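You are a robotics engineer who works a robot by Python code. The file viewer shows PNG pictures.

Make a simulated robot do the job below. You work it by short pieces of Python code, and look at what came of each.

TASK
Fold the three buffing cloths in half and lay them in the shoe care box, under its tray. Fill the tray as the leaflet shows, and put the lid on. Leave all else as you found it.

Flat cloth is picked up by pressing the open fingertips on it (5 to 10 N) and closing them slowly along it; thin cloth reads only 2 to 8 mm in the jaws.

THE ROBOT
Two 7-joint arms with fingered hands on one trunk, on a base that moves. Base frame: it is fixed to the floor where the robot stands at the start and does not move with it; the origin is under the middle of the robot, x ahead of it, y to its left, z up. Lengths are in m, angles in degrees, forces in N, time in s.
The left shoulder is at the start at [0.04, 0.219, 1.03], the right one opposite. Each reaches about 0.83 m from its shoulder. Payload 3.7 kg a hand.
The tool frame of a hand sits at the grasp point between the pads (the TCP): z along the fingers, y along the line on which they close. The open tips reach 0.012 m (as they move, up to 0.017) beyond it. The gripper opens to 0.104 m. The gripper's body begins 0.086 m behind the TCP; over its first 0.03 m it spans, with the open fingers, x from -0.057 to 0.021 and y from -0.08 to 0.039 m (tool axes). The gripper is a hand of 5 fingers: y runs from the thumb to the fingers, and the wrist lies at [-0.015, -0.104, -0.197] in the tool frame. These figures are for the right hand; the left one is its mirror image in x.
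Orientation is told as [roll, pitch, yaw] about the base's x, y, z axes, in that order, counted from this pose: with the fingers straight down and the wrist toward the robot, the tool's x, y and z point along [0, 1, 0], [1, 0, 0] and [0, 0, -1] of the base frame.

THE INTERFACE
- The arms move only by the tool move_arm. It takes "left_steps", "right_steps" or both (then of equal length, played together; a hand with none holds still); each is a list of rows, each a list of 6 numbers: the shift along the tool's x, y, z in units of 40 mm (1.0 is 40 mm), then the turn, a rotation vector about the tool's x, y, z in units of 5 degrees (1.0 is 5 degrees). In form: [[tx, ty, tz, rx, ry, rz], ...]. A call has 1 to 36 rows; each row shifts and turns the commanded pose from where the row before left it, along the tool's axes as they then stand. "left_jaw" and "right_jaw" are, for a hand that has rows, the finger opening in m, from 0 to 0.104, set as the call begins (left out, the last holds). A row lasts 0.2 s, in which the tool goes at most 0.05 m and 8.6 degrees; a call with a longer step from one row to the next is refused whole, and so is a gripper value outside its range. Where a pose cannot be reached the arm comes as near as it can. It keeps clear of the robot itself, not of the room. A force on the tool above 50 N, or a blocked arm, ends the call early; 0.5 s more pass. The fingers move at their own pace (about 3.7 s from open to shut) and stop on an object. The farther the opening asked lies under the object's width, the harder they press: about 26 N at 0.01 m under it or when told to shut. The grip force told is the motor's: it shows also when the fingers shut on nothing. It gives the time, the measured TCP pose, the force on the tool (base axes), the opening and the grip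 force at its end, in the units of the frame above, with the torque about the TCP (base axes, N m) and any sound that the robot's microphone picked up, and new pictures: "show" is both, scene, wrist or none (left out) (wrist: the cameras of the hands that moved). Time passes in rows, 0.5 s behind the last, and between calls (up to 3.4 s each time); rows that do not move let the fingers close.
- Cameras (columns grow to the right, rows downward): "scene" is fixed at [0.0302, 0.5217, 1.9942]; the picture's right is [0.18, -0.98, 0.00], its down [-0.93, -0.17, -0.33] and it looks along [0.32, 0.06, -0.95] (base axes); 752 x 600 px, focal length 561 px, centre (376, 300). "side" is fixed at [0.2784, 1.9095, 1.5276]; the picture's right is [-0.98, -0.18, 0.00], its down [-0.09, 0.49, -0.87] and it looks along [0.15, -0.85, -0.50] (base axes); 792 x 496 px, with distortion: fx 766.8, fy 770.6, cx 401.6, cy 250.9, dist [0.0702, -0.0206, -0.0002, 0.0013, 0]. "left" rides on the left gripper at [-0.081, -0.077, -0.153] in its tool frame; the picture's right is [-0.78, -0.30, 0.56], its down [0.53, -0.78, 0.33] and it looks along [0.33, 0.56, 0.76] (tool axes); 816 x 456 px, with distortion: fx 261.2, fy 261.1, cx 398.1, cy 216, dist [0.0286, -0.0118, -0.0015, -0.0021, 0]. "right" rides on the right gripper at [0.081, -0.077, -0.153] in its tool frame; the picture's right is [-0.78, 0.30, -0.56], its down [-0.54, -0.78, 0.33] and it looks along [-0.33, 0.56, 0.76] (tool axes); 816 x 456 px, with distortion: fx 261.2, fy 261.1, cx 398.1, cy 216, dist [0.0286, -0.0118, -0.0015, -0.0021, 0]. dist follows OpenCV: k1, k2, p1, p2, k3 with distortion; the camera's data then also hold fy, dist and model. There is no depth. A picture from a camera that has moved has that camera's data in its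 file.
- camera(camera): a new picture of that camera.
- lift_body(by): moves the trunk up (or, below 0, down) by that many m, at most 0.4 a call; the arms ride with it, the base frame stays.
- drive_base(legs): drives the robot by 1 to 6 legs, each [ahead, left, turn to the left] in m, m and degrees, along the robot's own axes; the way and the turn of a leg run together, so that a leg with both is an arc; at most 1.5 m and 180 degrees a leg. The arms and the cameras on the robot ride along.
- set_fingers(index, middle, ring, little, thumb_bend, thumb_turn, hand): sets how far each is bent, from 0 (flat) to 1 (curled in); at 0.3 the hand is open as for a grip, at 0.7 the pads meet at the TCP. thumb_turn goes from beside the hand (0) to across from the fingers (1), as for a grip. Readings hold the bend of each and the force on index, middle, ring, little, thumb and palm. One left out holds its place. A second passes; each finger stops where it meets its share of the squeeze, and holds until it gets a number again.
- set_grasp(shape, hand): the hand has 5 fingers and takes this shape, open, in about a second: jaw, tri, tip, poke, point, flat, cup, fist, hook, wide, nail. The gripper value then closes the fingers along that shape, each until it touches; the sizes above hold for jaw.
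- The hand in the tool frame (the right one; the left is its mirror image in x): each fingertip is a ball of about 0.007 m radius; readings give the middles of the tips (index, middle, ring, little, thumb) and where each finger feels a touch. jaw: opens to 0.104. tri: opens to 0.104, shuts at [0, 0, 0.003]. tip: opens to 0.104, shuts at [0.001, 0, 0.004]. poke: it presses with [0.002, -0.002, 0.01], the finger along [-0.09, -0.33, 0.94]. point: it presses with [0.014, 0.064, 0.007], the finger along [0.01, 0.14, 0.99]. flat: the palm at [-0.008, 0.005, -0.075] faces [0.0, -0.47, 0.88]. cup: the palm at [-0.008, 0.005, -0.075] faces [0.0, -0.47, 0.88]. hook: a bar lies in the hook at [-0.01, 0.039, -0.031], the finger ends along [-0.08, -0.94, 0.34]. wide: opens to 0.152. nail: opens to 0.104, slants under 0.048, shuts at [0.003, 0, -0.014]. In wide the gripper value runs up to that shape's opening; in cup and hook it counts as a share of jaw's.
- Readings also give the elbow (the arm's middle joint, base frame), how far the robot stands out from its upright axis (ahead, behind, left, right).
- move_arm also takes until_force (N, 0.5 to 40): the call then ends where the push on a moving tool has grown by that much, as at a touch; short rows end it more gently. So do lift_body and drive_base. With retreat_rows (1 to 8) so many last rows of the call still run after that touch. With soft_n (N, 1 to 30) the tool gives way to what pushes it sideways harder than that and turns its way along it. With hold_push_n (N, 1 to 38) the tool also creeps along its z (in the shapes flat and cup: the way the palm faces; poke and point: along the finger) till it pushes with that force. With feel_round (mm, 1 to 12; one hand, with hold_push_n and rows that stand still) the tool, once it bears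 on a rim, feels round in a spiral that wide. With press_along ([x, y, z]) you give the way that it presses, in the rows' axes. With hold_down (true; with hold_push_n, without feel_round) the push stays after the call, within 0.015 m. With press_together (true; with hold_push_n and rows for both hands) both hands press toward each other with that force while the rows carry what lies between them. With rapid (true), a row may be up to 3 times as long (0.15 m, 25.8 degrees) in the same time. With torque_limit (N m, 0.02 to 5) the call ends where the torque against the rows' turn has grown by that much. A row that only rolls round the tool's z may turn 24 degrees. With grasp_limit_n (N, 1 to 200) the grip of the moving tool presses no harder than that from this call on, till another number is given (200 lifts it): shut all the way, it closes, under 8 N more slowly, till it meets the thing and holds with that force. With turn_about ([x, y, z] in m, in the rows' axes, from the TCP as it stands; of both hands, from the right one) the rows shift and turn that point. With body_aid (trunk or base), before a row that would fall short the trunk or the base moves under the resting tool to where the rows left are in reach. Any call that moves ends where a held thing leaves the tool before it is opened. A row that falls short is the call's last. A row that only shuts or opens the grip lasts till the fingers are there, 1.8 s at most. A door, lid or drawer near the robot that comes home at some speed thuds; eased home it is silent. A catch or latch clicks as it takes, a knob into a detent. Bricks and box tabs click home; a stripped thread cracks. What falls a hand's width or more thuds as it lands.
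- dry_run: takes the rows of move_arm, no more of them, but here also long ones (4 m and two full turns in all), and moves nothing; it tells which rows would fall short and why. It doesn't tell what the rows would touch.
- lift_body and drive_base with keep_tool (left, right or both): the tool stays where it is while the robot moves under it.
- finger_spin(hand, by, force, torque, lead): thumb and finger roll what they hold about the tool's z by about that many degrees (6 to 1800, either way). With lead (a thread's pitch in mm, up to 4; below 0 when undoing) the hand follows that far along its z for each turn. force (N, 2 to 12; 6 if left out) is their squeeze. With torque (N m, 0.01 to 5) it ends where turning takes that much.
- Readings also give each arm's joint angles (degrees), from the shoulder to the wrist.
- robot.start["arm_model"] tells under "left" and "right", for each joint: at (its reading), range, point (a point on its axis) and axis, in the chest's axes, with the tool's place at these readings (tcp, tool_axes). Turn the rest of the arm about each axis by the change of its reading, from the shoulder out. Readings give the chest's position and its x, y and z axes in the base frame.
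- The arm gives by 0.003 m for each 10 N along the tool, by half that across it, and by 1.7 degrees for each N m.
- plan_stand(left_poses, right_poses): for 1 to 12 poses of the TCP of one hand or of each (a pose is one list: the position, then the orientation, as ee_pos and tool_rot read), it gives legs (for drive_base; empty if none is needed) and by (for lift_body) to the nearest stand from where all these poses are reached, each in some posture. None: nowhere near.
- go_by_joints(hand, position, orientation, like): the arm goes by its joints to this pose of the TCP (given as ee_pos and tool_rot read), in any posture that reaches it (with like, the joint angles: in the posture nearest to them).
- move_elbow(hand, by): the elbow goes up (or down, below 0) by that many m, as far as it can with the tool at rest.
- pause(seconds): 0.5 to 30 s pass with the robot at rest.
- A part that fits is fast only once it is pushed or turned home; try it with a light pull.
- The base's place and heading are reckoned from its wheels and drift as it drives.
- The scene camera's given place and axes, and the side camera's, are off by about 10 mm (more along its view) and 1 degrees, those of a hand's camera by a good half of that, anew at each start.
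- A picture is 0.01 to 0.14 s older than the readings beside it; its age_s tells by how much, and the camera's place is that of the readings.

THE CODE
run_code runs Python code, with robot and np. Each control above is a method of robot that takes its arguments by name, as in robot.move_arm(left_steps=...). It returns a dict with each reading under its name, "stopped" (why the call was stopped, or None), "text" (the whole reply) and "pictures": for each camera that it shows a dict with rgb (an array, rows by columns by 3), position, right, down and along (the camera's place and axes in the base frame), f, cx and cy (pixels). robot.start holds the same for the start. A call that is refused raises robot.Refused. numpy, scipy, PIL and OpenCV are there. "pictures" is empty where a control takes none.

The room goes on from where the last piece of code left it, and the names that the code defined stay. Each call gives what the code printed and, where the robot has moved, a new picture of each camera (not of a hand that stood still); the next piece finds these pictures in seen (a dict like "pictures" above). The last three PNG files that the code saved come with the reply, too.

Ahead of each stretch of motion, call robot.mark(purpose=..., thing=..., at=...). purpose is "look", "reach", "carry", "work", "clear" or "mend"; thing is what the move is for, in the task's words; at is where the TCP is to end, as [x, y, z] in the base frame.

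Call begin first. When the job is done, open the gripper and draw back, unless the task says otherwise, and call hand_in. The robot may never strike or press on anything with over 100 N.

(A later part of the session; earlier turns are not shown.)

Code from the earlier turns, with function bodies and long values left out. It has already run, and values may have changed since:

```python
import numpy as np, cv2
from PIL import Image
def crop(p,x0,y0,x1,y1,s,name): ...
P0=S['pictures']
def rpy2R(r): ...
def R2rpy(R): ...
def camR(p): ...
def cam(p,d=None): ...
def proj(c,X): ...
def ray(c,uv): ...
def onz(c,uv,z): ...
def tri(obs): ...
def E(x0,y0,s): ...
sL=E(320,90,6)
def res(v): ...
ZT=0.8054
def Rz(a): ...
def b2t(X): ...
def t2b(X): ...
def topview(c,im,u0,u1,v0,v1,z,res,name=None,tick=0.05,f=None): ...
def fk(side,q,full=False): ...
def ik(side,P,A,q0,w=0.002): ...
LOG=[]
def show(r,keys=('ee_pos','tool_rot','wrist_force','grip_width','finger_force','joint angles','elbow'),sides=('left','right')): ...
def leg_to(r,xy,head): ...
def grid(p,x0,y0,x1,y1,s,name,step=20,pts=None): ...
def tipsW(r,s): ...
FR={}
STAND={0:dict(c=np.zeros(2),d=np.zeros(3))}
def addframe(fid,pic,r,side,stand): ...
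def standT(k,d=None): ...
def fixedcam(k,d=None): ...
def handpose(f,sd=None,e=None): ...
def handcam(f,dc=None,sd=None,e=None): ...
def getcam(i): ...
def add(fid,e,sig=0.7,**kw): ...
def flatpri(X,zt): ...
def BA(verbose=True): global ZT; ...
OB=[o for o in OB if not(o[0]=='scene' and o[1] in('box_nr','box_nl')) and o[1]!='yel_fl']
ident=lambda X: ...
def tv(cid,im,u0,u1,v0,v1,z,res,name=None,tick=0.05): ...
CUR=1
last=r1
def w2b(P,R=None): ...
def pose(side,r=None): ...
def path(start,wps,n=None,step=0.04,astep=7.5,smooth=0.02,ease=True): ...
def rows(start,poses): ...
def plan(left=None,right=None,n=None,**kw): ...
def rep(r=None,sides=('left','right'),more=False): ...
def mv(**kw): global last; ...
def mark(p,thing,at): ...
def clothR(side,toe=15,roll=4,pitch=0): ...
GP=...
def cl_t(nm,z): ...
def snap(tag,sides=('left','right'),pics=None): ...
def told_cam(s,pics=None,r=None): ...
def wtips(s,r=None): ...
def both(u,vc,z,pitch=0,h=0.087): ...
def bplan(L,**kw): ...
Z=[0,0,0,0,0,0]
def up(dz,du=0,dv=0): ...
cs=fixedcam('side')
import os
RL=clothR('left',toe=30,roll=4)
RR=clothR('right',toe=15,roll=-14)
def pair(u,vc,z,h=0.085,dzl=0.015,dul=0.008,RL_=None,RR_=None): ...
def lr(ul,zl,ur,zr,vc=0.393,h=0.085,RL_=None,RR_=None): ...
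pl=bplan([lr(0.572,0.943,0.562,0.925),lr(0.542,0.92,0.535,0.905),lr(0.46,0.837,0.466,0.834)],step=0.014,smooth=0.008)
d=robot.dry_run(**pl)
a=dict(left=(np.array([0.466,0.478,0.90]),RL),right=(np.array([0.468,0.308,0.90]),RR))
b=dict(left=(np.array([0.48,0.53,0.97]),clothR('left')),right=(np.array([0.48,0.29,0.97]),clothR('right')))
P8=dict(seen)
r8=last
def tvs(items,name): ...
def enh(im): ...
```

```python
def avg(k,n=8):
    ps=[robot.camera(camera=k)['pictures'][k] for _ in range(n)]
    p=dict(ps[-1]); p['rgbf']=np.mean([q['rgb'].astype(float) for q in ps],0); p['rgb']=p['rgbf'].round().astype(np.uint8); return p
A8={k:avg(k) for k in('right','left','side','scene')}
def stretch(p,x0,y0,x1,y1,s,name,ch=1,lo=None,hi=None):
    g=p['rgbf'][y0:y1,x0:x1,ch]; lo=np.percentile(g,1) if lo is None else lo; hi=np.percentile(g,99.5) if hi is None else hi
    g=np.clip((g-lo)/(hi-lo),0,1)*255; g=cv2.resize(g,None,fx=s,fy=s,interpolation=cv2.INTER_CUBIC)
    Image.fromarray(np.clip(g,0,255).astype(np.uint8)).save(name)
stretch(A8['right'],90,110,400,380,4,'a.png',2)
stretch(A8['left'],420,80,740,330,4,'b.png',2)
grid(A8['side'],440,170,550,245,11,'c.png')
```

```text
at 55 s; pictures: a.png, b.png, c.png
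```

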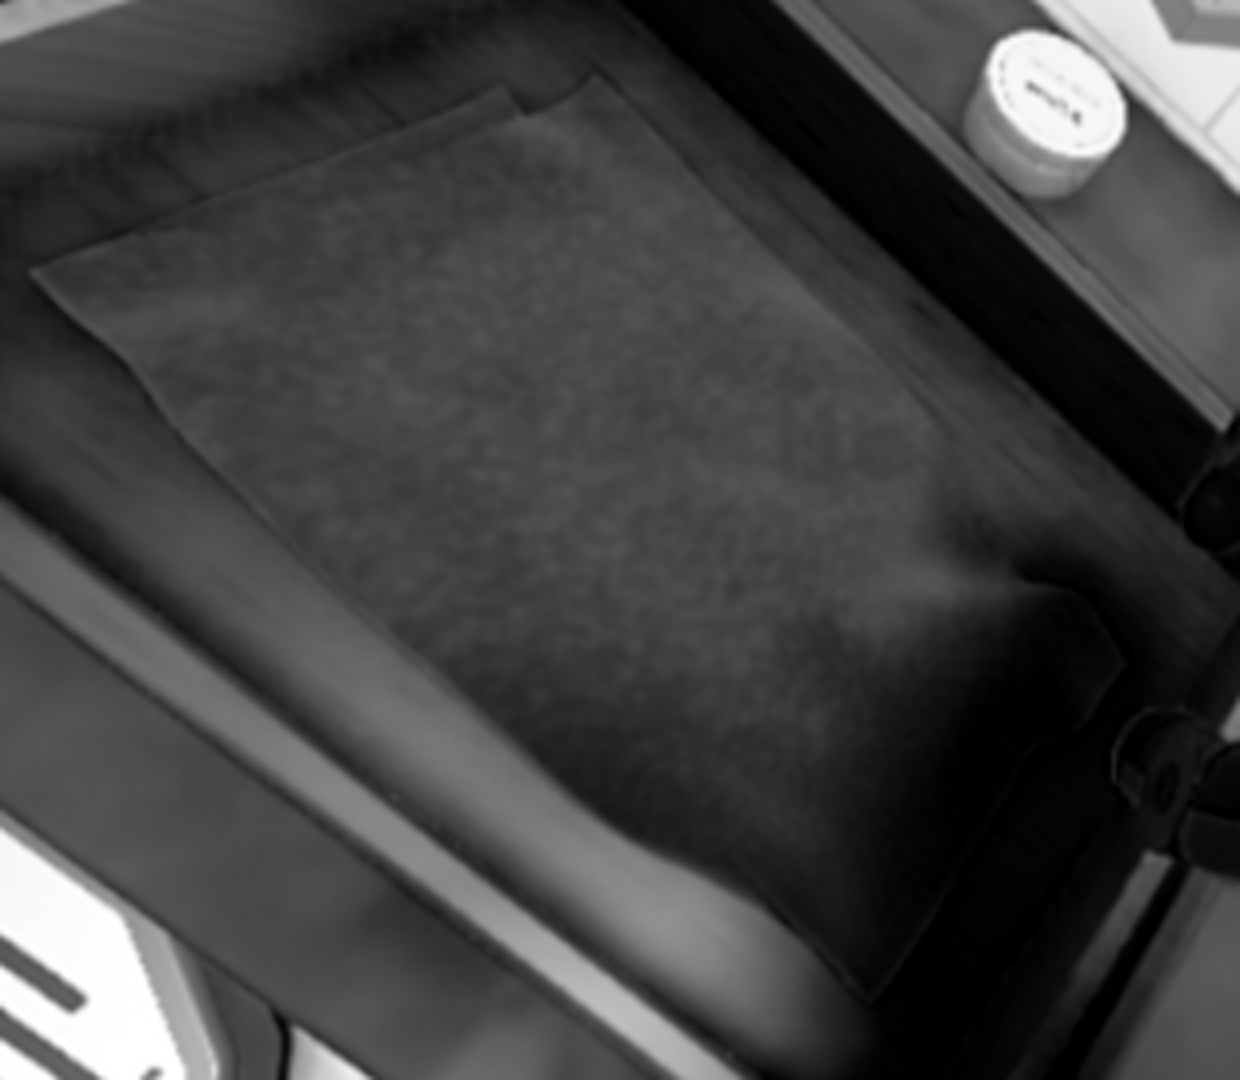

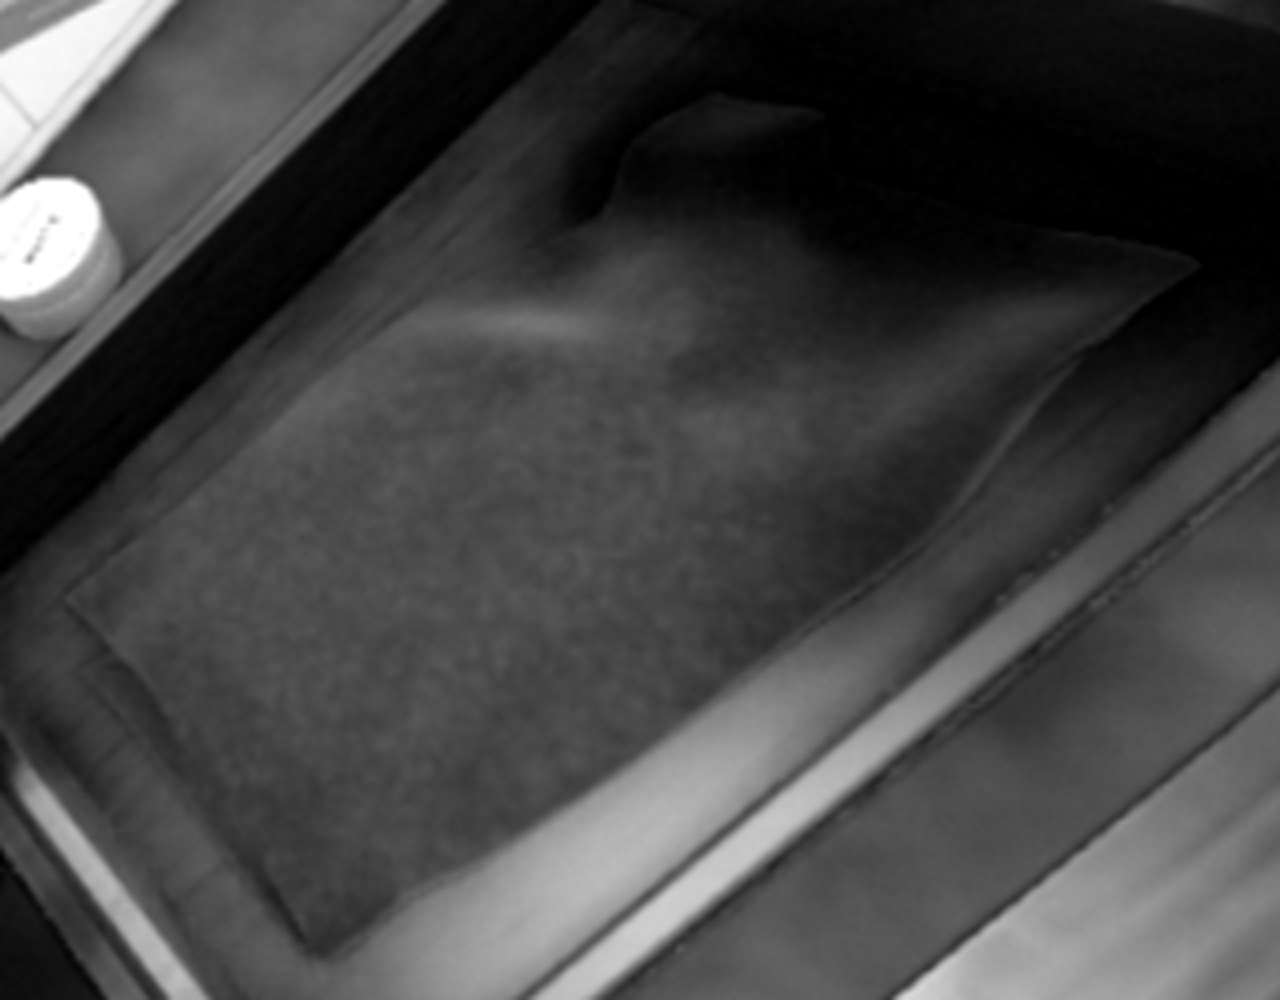

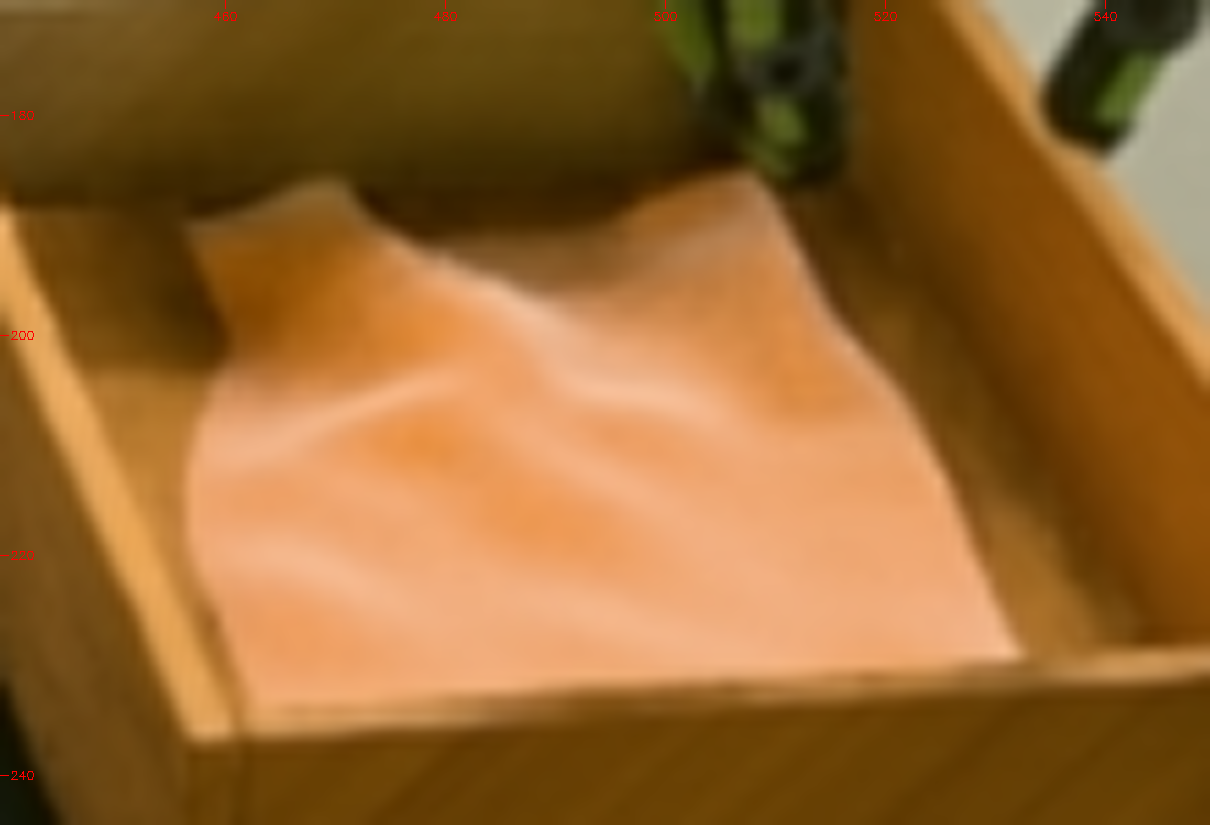

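```python
print(tri([(told_cam('right'),(371,276)),(told_cam('left'),(599,103.5)),(cs,(456.8,190))]))
def basepos(r=None):
    r=r or last; Q,t=standT(CUR); x,y,h=r['robot x, y, heading']
    return (Q@np.r_[x,y,0]+t)[:2], h+np.degrees(np.arctan2(Q[1,0],Q[0,0]))
def drive(u,v,head=0,**kw):
    global last,CUR
    Q,t=standT(CUR); p=w2b([u,v,0]); h=head-np.degrees(np.arctan2(Q[1,0],Q[0,0]))
    leg=leg_to(last,p,h)
    if abs(leg[2])<1.0:
        x,y,h0=last['robot x, y, heading']; leg=leg_to(last,p,h0)
    last=robot.drive_base(legs=[leg],**kw); LOG.append(last)
    # new stand starts from the old correction
    old=STAND[CUR]; c=b2t(np.r_[last['robot x, y, heading'][:2],0])[:2]
    Qo=Rz(np.degrees(old['d'][2]))[:2,:2]; d=Qo@(c-old['c'])+old['c']+old['d'][:2]-c
    CUR=max(STAND)+1; STAND[CUR]=dict(c=c,d=np.r_[d,old['d'][2]]); print('leg',np.round(leg,3),'base',basepos())
print(basepos())
mark('reach','yellow buffing cloth',[0.508,0.878,0.82])
drive(0.06,0.84); rep()
```

```text
[0.5355 0.2675 0.8239]
(array([0.0617, 0.547 ]), np.float64(0.4475230461891968))
leg [0.001 0.293 0.   ] base (array([0.0618, 0.8379]), np.float64(0.04752304618919467))
t 57.5 stopped: None {}
  left [0.4785 0.823  0.9696] [ -4.   -1.1 -15.1] F [ 0.1 -0.3  0.1] w 0.0274 ff [0.0, 0.1, 0.1, 0.0, 0.1, 0.0] q [  49   16  -58  121   26 -102   57]
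  right [0.4785 0.5824 0.9705] [ 3.7 -1.1 14.8] F [0.  0.  0.7] w 0.0277 ff [0.0, 0.0, 0.0, 0.0, 0.0, 0.0] q [ 104   78 -115  130 -121   49 -130]
at 57 s; pictures: scene, right, left, side
```

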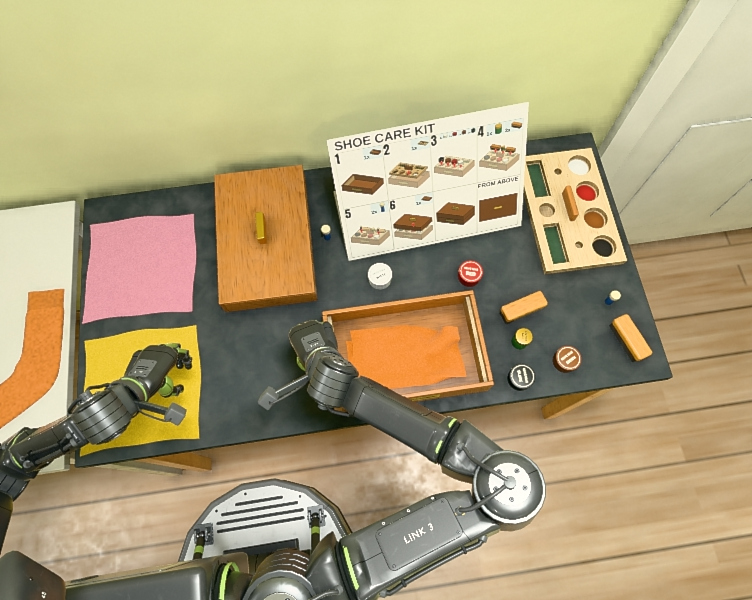

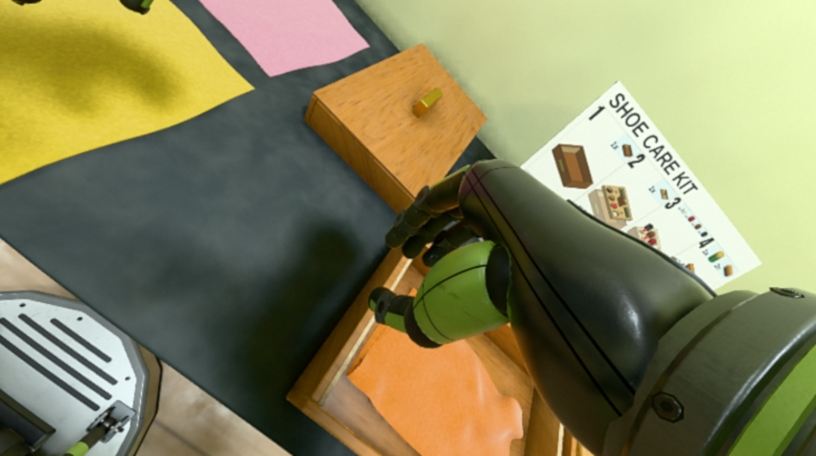

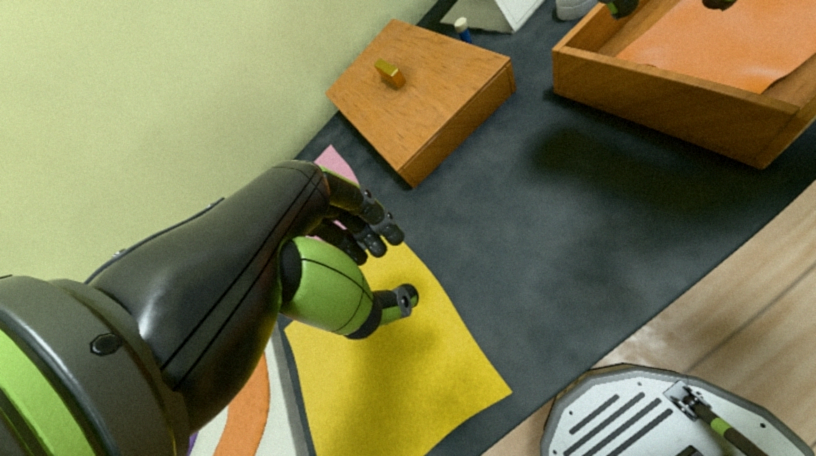

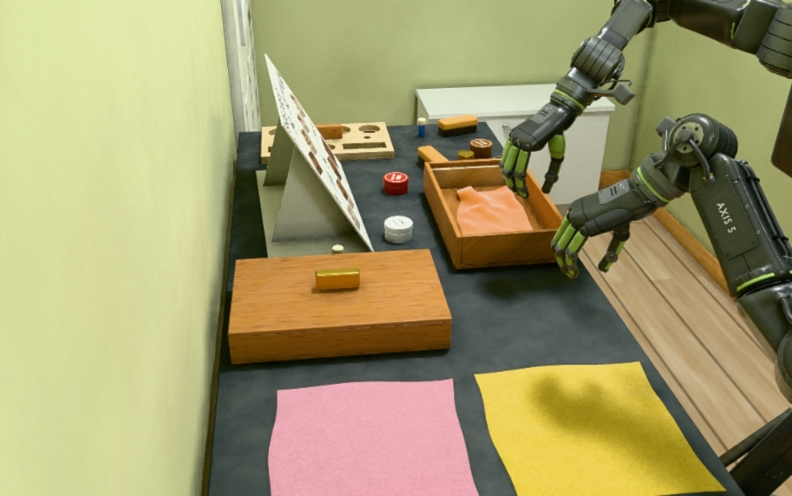

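```python
def montage(items,name,half=12,s=6,cols=8):
    T=[]
    for im,lab,uv in items:
        M=np.array([[s,0,(half-uv[0])*s],[0,s,(half-uv[1])*s]],float)
        c=cv2.warpAffine(im,M,(2*half*s,2*half*s),flags=cv2.INTER_CUBIC)
        cv2.drawMarker(c,(half*s,half*s),(0,255,255),cv2.MARKER_CROSS,9,1); cv2.putText(c,lab,(2,11),0,0.4,(255,0,0),1); c[-1]=0; c[:,-1]=0; T.append(c)
    while len(T)%cols: T.append(T[0]*0)
    Image.fromarray(np.vstack([np.hstack(T[i:i+cols]) for i in range(0,len(T),cols)])).save(name)
addframe('R8',P8['right'],r8,'right',1); addframe('L8',P8['left'],r8,'left',1)
P9=dict(seen); r9=last; snap('9')
G={'R8':dict(box_fl=(230,51),box_nr=(334,439),white=(353,133),d1=(352,50),lid_nr=(258,44),lf_tr=(667,136),balm=(441,382),lf_bl=(339,99)),
'L8':dict(box_fr=(579,26),box_nl=(493,393),red=(547,37),white=(428,138),d1=(344,149),lid_fr=(301,124),lf_bl=(389,162),lf_tl=(229,8)),
'R9':dict(lid_nl=(313,93),lid_fl=(420,43),lid_fr=(486,118),lidh=(429,99),pink_nr=(270,76),pink_fr=(370,47),lf_tl=(617,80),lf_tr=(762,265),box_nl=(286,398)),
'L9':dict(lid_nl=(398,171),lid_nr=(511,58),lid_fr=(393,19),lid_fl=(326,94),lidh=(386,67),d1=(461,22),box_fl=(552,49),pink_fr=(331,145))}
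montage([(FR[f]['pic']['rgb'],f+' '+n,uv) for f in G for n,uv in G[f].items()],'a.png',cols=9)
```

```text
at 57 s; pictures: a.png
```

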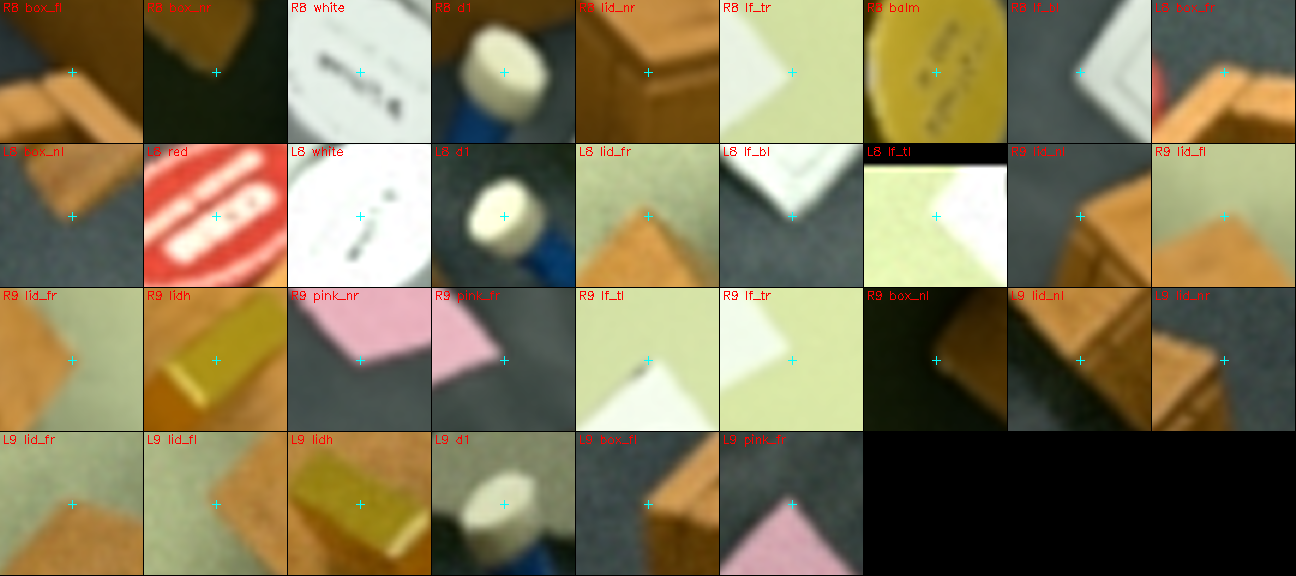

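```python
def addG(G,corr={},skip=(),sig=0.8):
    for f in G:
        for n,uv in G[f].items():
            if f+' '+n in skip: continue
            OB.append((f,n,tuple(np.array(uv,float)+corr.get(f+' '+n,(0,0))),sig))
addG(G,{'R8 box_nr':(-.3,.5),'R8 d1':(1,-1.5),'R8 lid_nr':(-.5,-1),'R8 lf_bl':(-1,0),'L8 box_fr':(1,-1.5),'L8 box_nl':(-.5,1),'L8 d1':(-1,-.5),'L8 lid_fr':(-.5,-2),'L8 lf_bl':(-.3,.7),'R9 lid_nl':(-.5,-.7),'R9 lid_fl':(1.3,-1),'R9 lidh':(3,-2.5),'R9 pink_nr':(-.7,1),'R9 pink_fr':(0,-1),'R9 lf_tl':(1,-.5),'R9 lf_tr':(0,-1.5),'L9 lid_nr':(-.5,-1),'L9 lid_fr':(-.7,-1.3),'L9 lid_fl':(-1.5,-1.3),'L9 lid_nl':(0,-1),'L9 lidh':(-.7,-.7),'L9 d1':(-1,-.7),'L9 box_fl':(-.5,0),'L9 pink_fr':(-.3,-1.5),'R8 white':(-.5,0),'L8 white':(-.5,0)},skip=('R9 box_nl',))
add('scene',sL,0.6,lf_bl=(175,1026))
BA()
tv('scene',P9['scene']['rgb'],0.35,0.96,0.80,1.12,ZT+0.002,0.0008,'a.png',0.02)
```

```text
cost 66.3364306022061 n 435 zt 0.8014617320196612
{'scene': array([-0.0018, -0.0027, -0.0144,  0.0164, -0.0109, -0.004 ]), 'side': array([ 0.0032,  0.0017,  0.0159, -0.0015,  0.0029, -0.0124]), 'left': array([ 0.002 ,  0.001 ,  0.0042, -0.0001,  0.0068,  0.0033]), 'right': array([ 0.0026, -0.0009,  0.0092, -0.0022,  0.0058,  0.0037])}
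{1: array([-0.0009, -0.0049,  0.0093]), 2: array([-0.0059, -0.0056,  0.0112])}
L0 [ 0.      0.0002 -0.0018 -0.0009  0.0028 -0.0002]
R0 [ 0.0002 -0.0001  0.0006 -0.0032 -0.0014 -0.0053]
L1 [ 0.      0.0003 -0.0035 -0.0007  0.0027  0.0023]
R1 [ 0.0006  0.0001  0.0014  0.0009 -0.0034  0.0005]
R8 [ 0.0007  0.0005 -0.0001  0.0011  0.0009 -0.0006]
L8 [-0.0014 -0.0009  0.0009  0.0001 -0.0023 -0.0026]
L9 [-0.0015  0.0002  0.0009  0.      0.0003 -0.0031]
R9 [ 0.0015 -0.0002  0.0007 -0.0018  0.0025  0.0013]
 res R8 white [1.8 0.4]
 tip side R1 [-0.3 -0.2]
 tip side R1 [1.  0.8]
 tip side L1 [-0.8 -0.6]
 tip side L1 [ 1.  -1.2]
 tip side L0 [-0.8  0.7]
 tip R1 R1 [ 2.6 -8.7]
 tip R1 R1 [-1.3  1.5]
 tip R1 R1 [0.1 0.1]
 tip R1 R1 [-0.   1.6]
 tip L0 L0 [-4.  -9.2]
 tip L0 L0 [0.3 0.5]
 tip L0 L0 [-0.8 -0.9]
 tip L0 L0 [-1.1  0.6]
at 57 s; pictures: a.png
```

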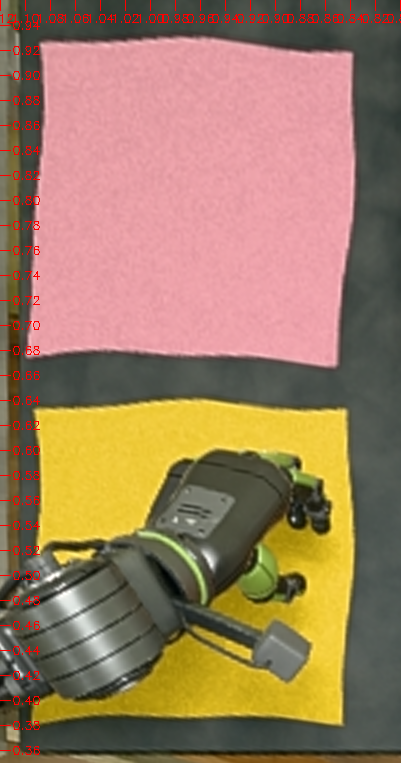

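```python
def midline(im,u,vv):
    T=tv('scene',im,0.35,0.96,0.55,1.12,ZT+0.002,0.0005); m=(T[...,0]>165).astype(np.uint8); n_,lab=cv2.connectedComponents(m,connectivity=4)
    mm=lab==lab[int((0.96-u)/0.0005),int((1.12-vv)/0.0005)]
    row=np.where(mm[int((0.96-u)/0.0005)])[0]; vc=1.12-(row.min()+row.max())/2*0.0005; o={}
    for s,v_ in(('left',vc+0.087),('right',vc-0.087)):
        col=np.where(mm[:,int((1.12-v_)/0.0005)])[0]; o[s]=(0.96-(col.min()+col.max())/2*0.0005,v_)
    return o
GP['yellow']=midline(P0['scene']['rgb'],0.5,0.97); GP['pink']=midline(P0['scene']['rgb'],0.79,0.97); print(GP)
def cl_t(nm,z,du=0.002,pitch=1.2): return {s:(np.r_[GP[nm][s][0]+du,GP[nm][s][1],z],clothR(s,pitch=pitch)) for s in('left','right')}
a=cl_t('yellow',ZT+0.075); b=cl_t('yellow',ZT+0.025)
pl=bplan([a,b]); d=robot.dry_run(**pl); print(d['text'])
if d['text'].startswith('every row'):
    mv(**pl,left_jaw=0.092,right_jaw=0.092); rep(more=True)
```

```text
{'orange': {'left': (0.513, 0.786), 'right': (0.505, 0.612)}, 'yellow': {'left': (np.float64(0.5105), np.float64(1.052)), 'right': (np.float64(0.50825), np.float64(0.8780000000000001))}, 'pink': {'left': (np.float64(0.8029999999999999), np.float64(1.052)), 'right': (np.float64(0.7942499999999999), np.float64(0.8780000000000001))}}
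every row is in reach
left fingertips at the last pose, as now bent (base frame): [[0.171, 1.159, 0.823], [0.17, 1.176, 0.822], [0.17, 1.192, 0.825], [0.17, 1.208, 0.835], [0.128, 1.163, 0.824]]
right fingertips at the last pose, as now bent (base frame): [[0.216, 1.016, 0.823], [0.226, 1.001, 0.822], [0.236, 0.988, 0.825], [0.246, 0.976, 0.836], [0.184, 0.987, 0.824]]
t 60.8 stopped: None {}
  left [0.5126 1.0514 0.8266] [ -4.2   0.1 -14.9] F [-0.1  0.   0.1] w 0.0927 ff [0.0, 0.0, 0.1, 0.0, 0.0, 0.0] q [ 25  51 -45 112  36 -58  36]
     tips [[-0.0056, 0.0535, 0.004], [0.0107, 0.0527, 0.0042], [0.0284, 0.0537, -0.0001], [0.0431, 0.0527, -0.0169], [0.0001, -0.0539, 0.0027]] T [-0.01, -0.01, 0.01] grip 0.1
  right [0.5101 0.8784 0.8273] [ 4.1 -0.1 14.9] F [ 0.3 -0.2  0.4] w 0.0917 ff [0.0, 0.1, 0.0, 0.1, 0.0, 0.0] q [  77   17 -111  101 -148   62  -85]
     tips [[0.0061, 0.0529, 0.0043], [-0.0104, 0.0531, 0.0039], [-0.0273, 0.0549, 0.0002], [-0.0426, 0.0528, -0.017], [-0.0003, -0.0536, 0.0034]] T [0.0, 0.04, 0.03] grip 0.0
at 61 s; pictures: scene, right, left, side
```

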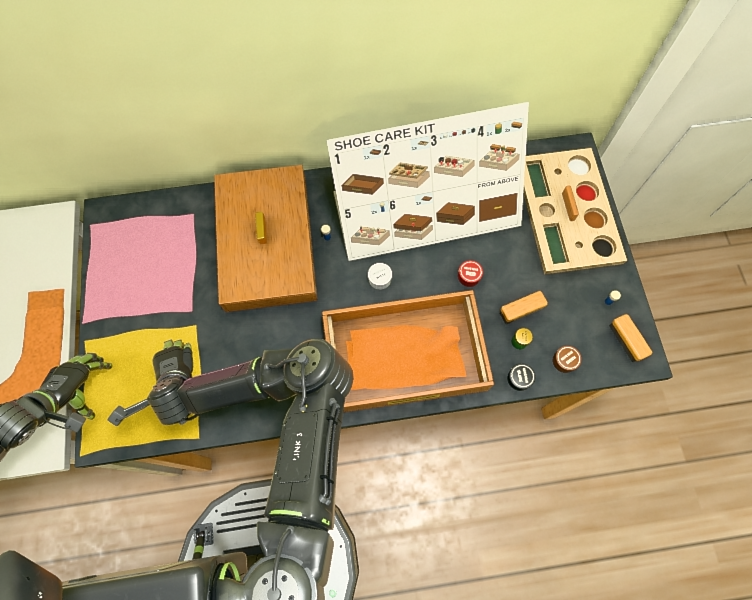

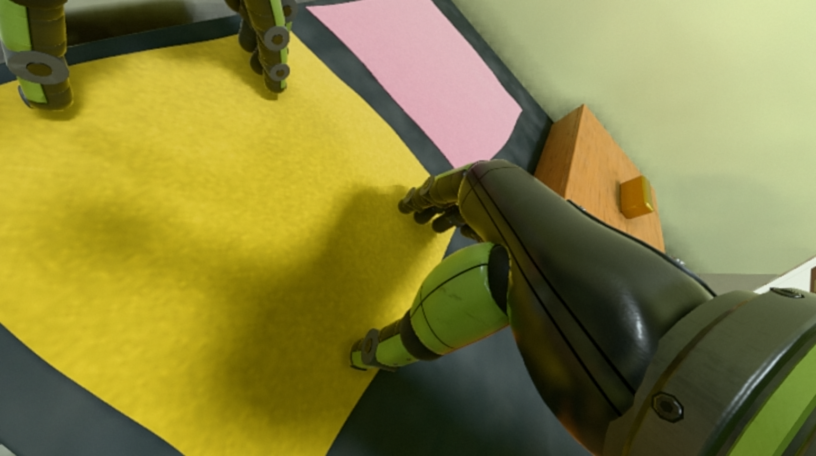

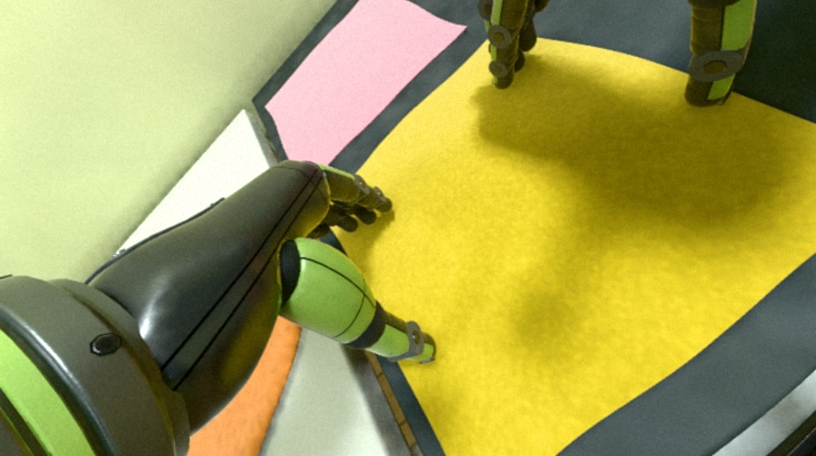

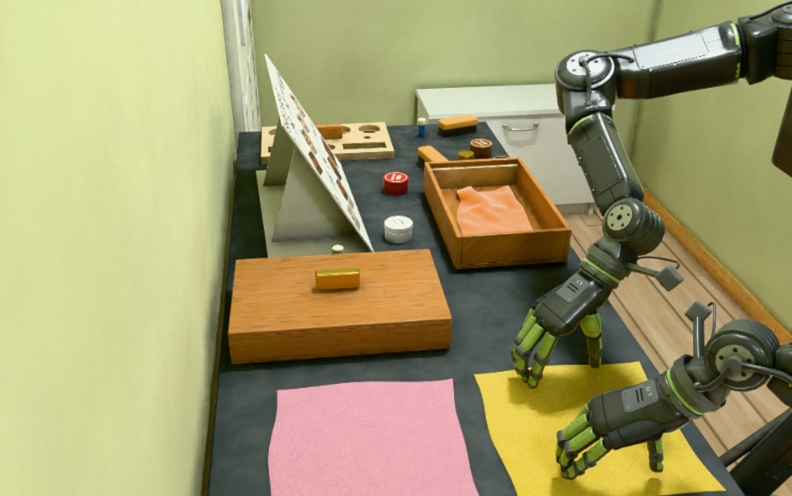

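```python
mark('work','yellow buffing cloth',cl_t('yellow',ZT+0.012)['right'][0])
pl=bplan([cl_t('yellow',ZT+0.019)],n=1)
mv(left_steps=pl['left_steps']+[Z]*6,right_steps=pl['right_steps']+[Z]*6,hold_push_n=8); rep(more=True)
mv(left_steps=[Z]*8,right_steps=[Z]*8,left_jaw=0,right_jaw=0,hold_push_n=8); rep(more=True)
```

```text
t 62.7 stopped: None {}
  left [0.5132 1.0508 0.8157] [ -4.1  -1.  -14.8] F [-1.6  1.   9.6] w 0.0919 ff [0.0, 0.1, 0.0, 0.0, 0.0, 0.0] q [ 24  51 -45 111  34 -56  36]
     tips [[-0.0056, 0.0535, 0.004], [0.0112, 0.052, 0.0041], [0.0284, 0.0537, -0.0001], [0.0431, 0.0527, -0.0169], [0.0001, -0.0539, 0.0027]] T [0.12, -0.31, 0.05] grip 0.0
  right [0.511  0.8788 0.8138] [ 4.2 -0.5 14.8] F [ 0.1 -0.8  7.7] w 0.0916 ff [0.0, 0.0, 0.1, 0.0, 0.0, 0.0] q [  75   16 -111   99 -150   60  -85]
     tips [[0.0061, 0.0529, 0.0043], [-0.0104, 0.0531, 0.0039], [-0.0273, 0.0549, 0.0002], [-0.0426, 0.0528, -0.017], [-0.0003, -0.0536, 0.0034]] T [0.13, -0.32, 0.0] grip 0.0
t 66.5 stopped: stopped in row 1 (left hand): the held thing left the tool; the commanded pose is now the measured one {}
  left [0.5159 1.0505 0.816 ] [ -4.2  -1.3 -15. ] F [-0.7 -0.1  1.9] w 0.0258 ff [0.0, 0.1, 0.0, 0.1, 0.0, 0.0] q [ 24  50 -45 111  34 -55  35]
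     tips [[-0.0067, 0.0028, 0.0036], [0.0108, 0.0463, 0.0039], [0.0276, 0.0161, -0.0001], [0.0426, 0.0166, -0.0118], [-0.0002, -0.014, 0.0032]] T [0.0, 0.05, 0.0] grip 0.0
  right [0.5119 0.8796 0.8139] [ 4.3 -0.6 14.9] F [ 0.3 -0.1  1.8] w 0.0419 ff [0.0, 0.0, 0.0, 0.1, 0.0, 0.0] q [  75   16 -111  100 -151   60  -85]
     tips [[0.0059, -0.0006, 0.0036], [-0.011, 0.0522, 0.0036], [-0.0276, 0.0046, 0.002], [-0.0432, 0.0063, -0.0125], [-0.0001, -0.033, 0.003]] T [0.02, -0.05, 0.02] grip 3.9
at 67 s; pictures: scene, right, left, side
```

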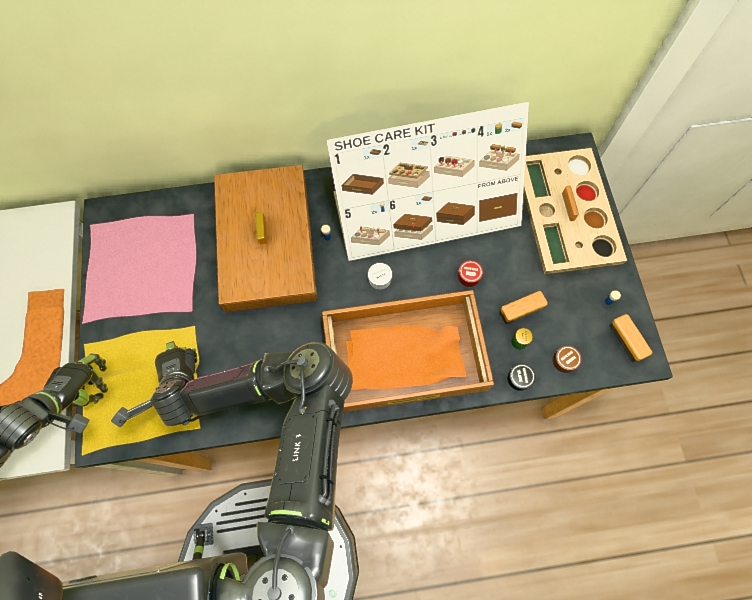

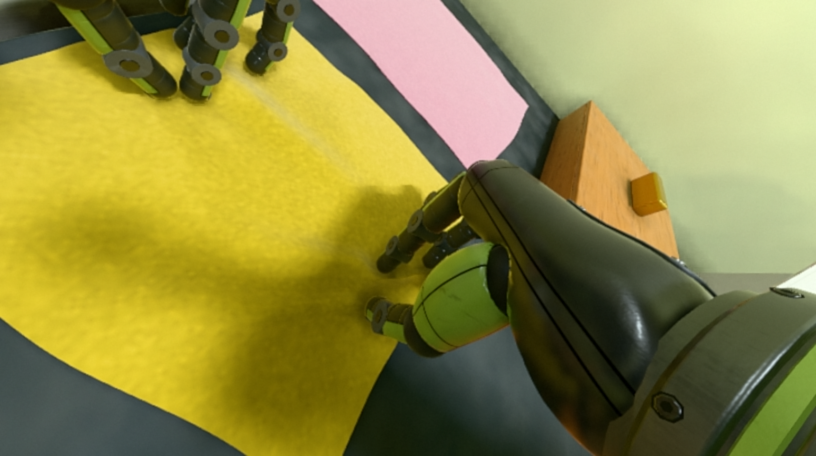

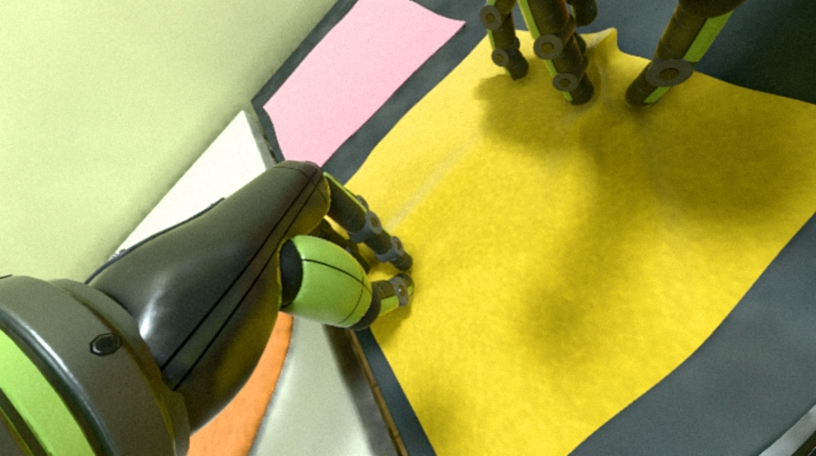

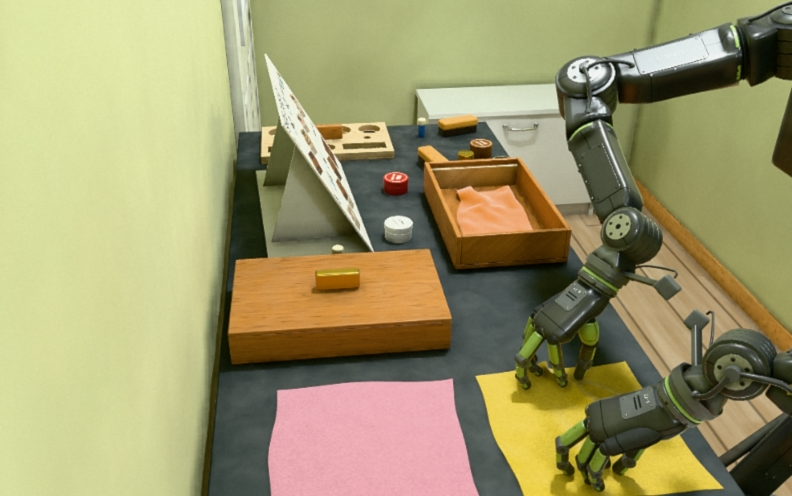

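```python
def cl_t(nm,z,du=0.002,pitch=-0.4,roll=0,toe=18): return {s:(np.r_[GP[nm][s][0]+du,GP[nm][s][1],z],clothR(s,toe=toe,roll=roll,pitch=pitch)) for s in('left','right')}
mark('mend','yellow buffing cloth',cl_t('yellow',ZT+0.012)['right'][0])
pl=bplan([cl_t('yellow',ZT+0.026)],n=4)
mv(left_steps=pl['left_steps']+[Z]*5,right_steps=pl['right_steps']+[Z]*5,left_jaw=0.085,right_jaw=0.085); rep(more=True)
```

```text
t 69.3 stopped: None {}
  left [0.5126 1.052  0.8273] [  0.1  -0.1 -18. ] F [-0.3 -0.1  0.6] w 0.0838 ff [0.0, 0.1, 0.0, 0.0, 0.1, 0.0] q [ 26  51 -46 113  34 -60  33]
     tips [[-0.0057, 0.0488, 0.0029], [0.0109, 0.0498, 0.0038], [0.0267, 0.0503, 0.0001], [0.0421, 0.05, -0.0161], [-0.0008, -0.0497, 0.0029]] T [0.03, 0.02, 0.01] grip 0.1
  right [0.5101 0.8777 0.8276] [ 0.   0.  18.1] F [ 0.2 -0.2  0.2] w 0.0851 ff [0.1, 0.0, 0.0, 0.0, 0.0, 0.1] q [  79   15 -112  101 -147   63  -89]
     tips [[0.0055, 0.0494, 0.0045], [-0.0107, 0.0495, 0.0028], [-0.028, 0.05, 0.0004], [-0.043, 0.0502, -0.0157], [-0.0004, -0.0508, 0.0029]] T [0.02, 0.02, 0.02] grip 0.0
at 69 s; pictures: scene, right, left, side
```

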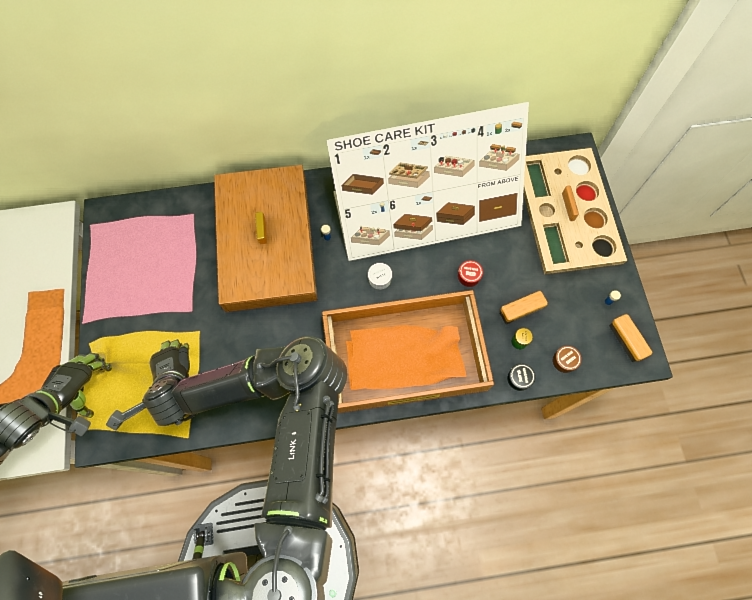

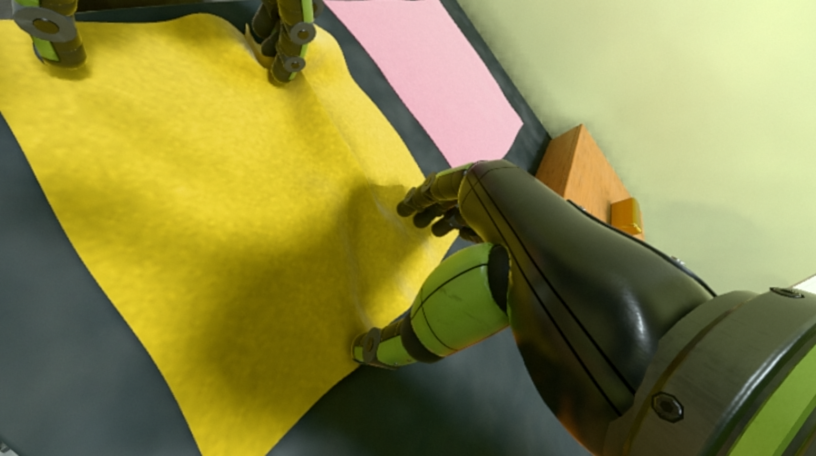

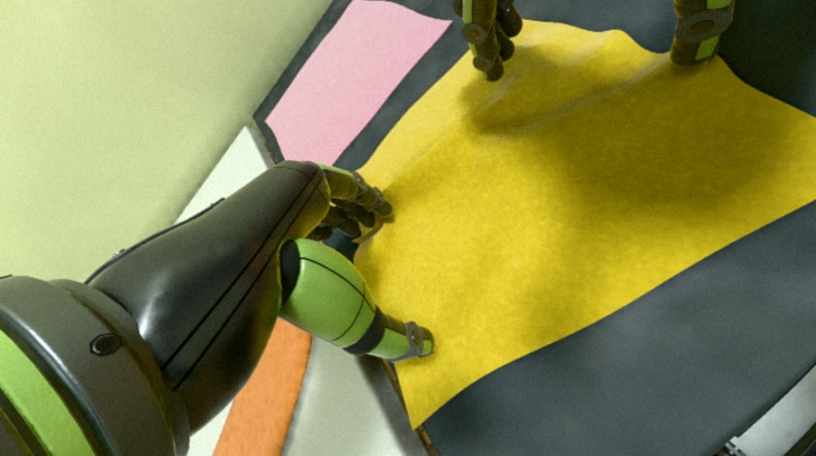

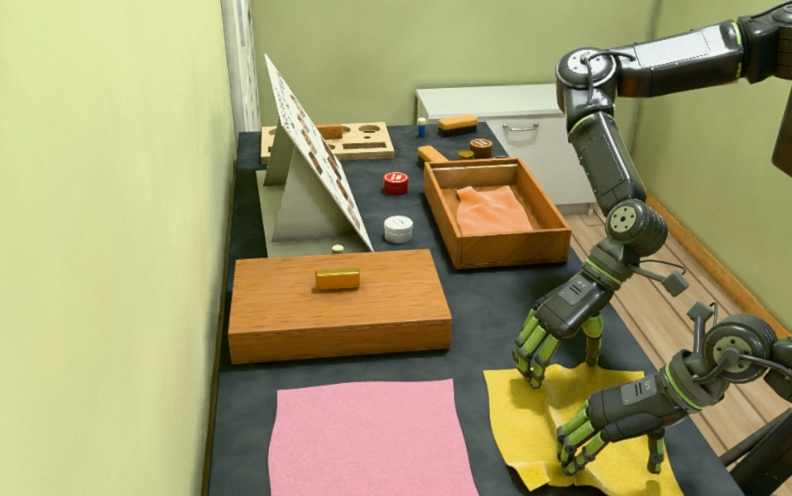

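```python
P10=dict(seen); r10=last
tvs([(told_cam('right'),P10['right']['rgb'],0.37,0.66,0.82,1.12,ZT+0.002,0.0006),(told_cam('left'),P10['left']['rgb'],0.37,0.66,0.82,1.12,ZT+0.002,0.0006),('scene',P10['scene']['rgb'],0.37,0.66,0.82,1.12,ZT+0.002,0.0006)],'a.png')
grid(P10['side'],470,330,710,496,5,'b.png')
```

```text
at 69 s; pictures: a.png, b.png
```

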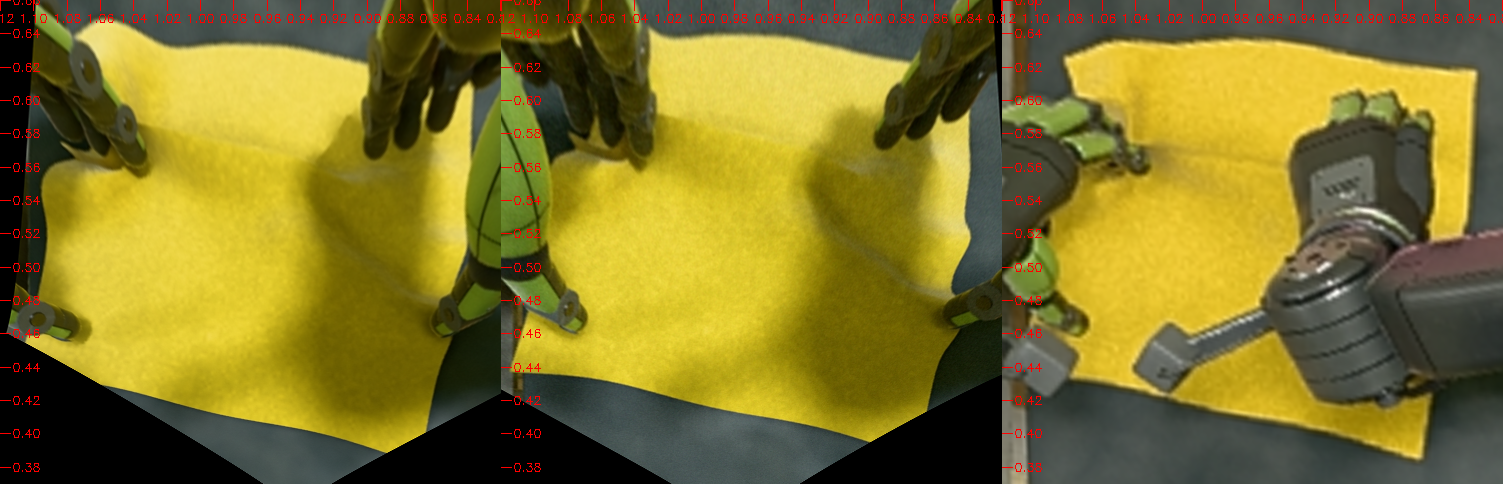

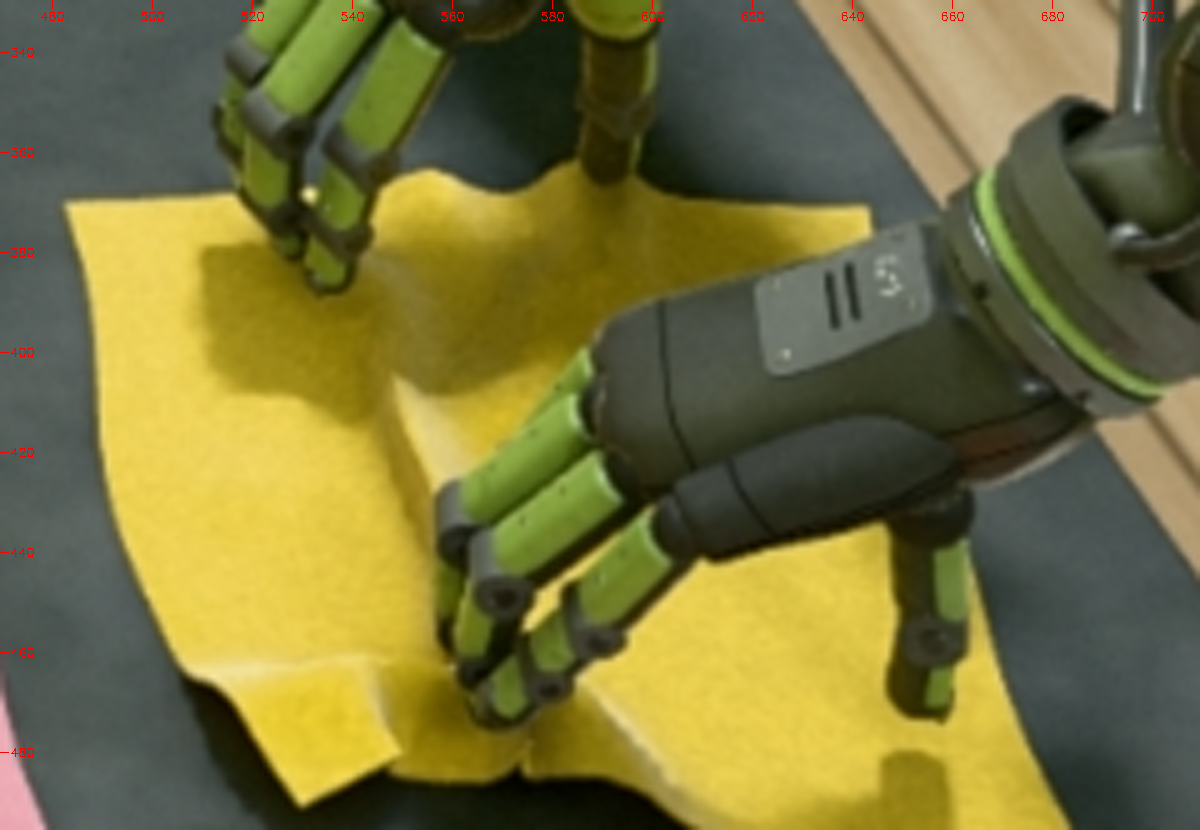

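```python
def tgt(z,pl_=-0.4,pr_=-0.4):
    return dict(left=(np.array([0.538,1.054,z]),Rz(-8)@clothR('left',toe=17,roll=0,pitch=pl_)),right=(np.array([0.507,0.884,z]),Rz(-8)@clothR('right',toe=17,roll=0,pitch=pr_)))
def loadpos(s,zero):
    P,R=pose(s); Rb=rpy2R(last[s+'_tool_rot']); F=Rb.T@(np.array(last.get(s+'_mean force',last[s+'_wrist_force']))-zero[s+'_wrist_force']); T=Rb.T@(np.array(last[s+'_wrist_torque'])-zero[s+'_wrist_torque'])
    return F.round(1),np.array([-T[1]/F[2],T[0]/F[2]]).round(3)
mark('work','yellow buffing cloth',tgt(ZT+0.012)['right'][0])
mv(**bplan([tgt(ZT+0.04),tgt(ZT+0.026)],step=0.02)); z0=last
pl=bplan([tgt(ZT+0.019)],n=1)
mv(left_steps=pl['left_steps']+[Z]*6,right_steps=pl['right_steps']+[Z]*6,hold_push_n=7); rep(more=True)
for s in('left','right'): print(s,loadpos(s,z0))
```

```text
t 72.7 stopped: None {}
  left [0.5389 1.0539 0.816 ] [  0.3  -1.  -25.1] F [-3.2  0.5  8.2] w 0.0851 ff [0.1, 0.0, 0.0, 0.0, 0.0, 0.1] q [ 30  49 -48 104  42 -53  20]
     tips [[-0.0057, 0.0488, 0.0029], [0.0113, 0.0484, 0.0043], [0.0267, 0.0503, 0.0001], [0.0421, 0.05, -0.0161], [0.0002, -0.0509, 0.003]] T [0.13, -0.13, 0.13] grip 0.0
  right [0.507  0.8845 0.8133] [ 0.2 -0.6  8.8] F [-0.7 -0.5  7.5] w 0.0851 ff [0.0, 0.0, 0.0, 0.0, 0.1, 0.1] q [  75   11 -112   98 -149   70  -81]
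     tips [[0.0055, 0.0494, 0.0045], [-0.0106, 0.049, 0.0037], [-0.028, 0.05, 0.0004], [-0.043, 0.0502, -0.0157], [-0.0004, -0.0508, 0.0029]] T [0.01, -0.08, 0.02] grip 0.0
left (array([-0.6, -0.9, -5.6]), array([0.03 , 0.011]))
right (array([ 0.3, -0.4, -4.7]), array([-0.015,  0.024]))
at 73 s; pictures: scene, right, left, side
```

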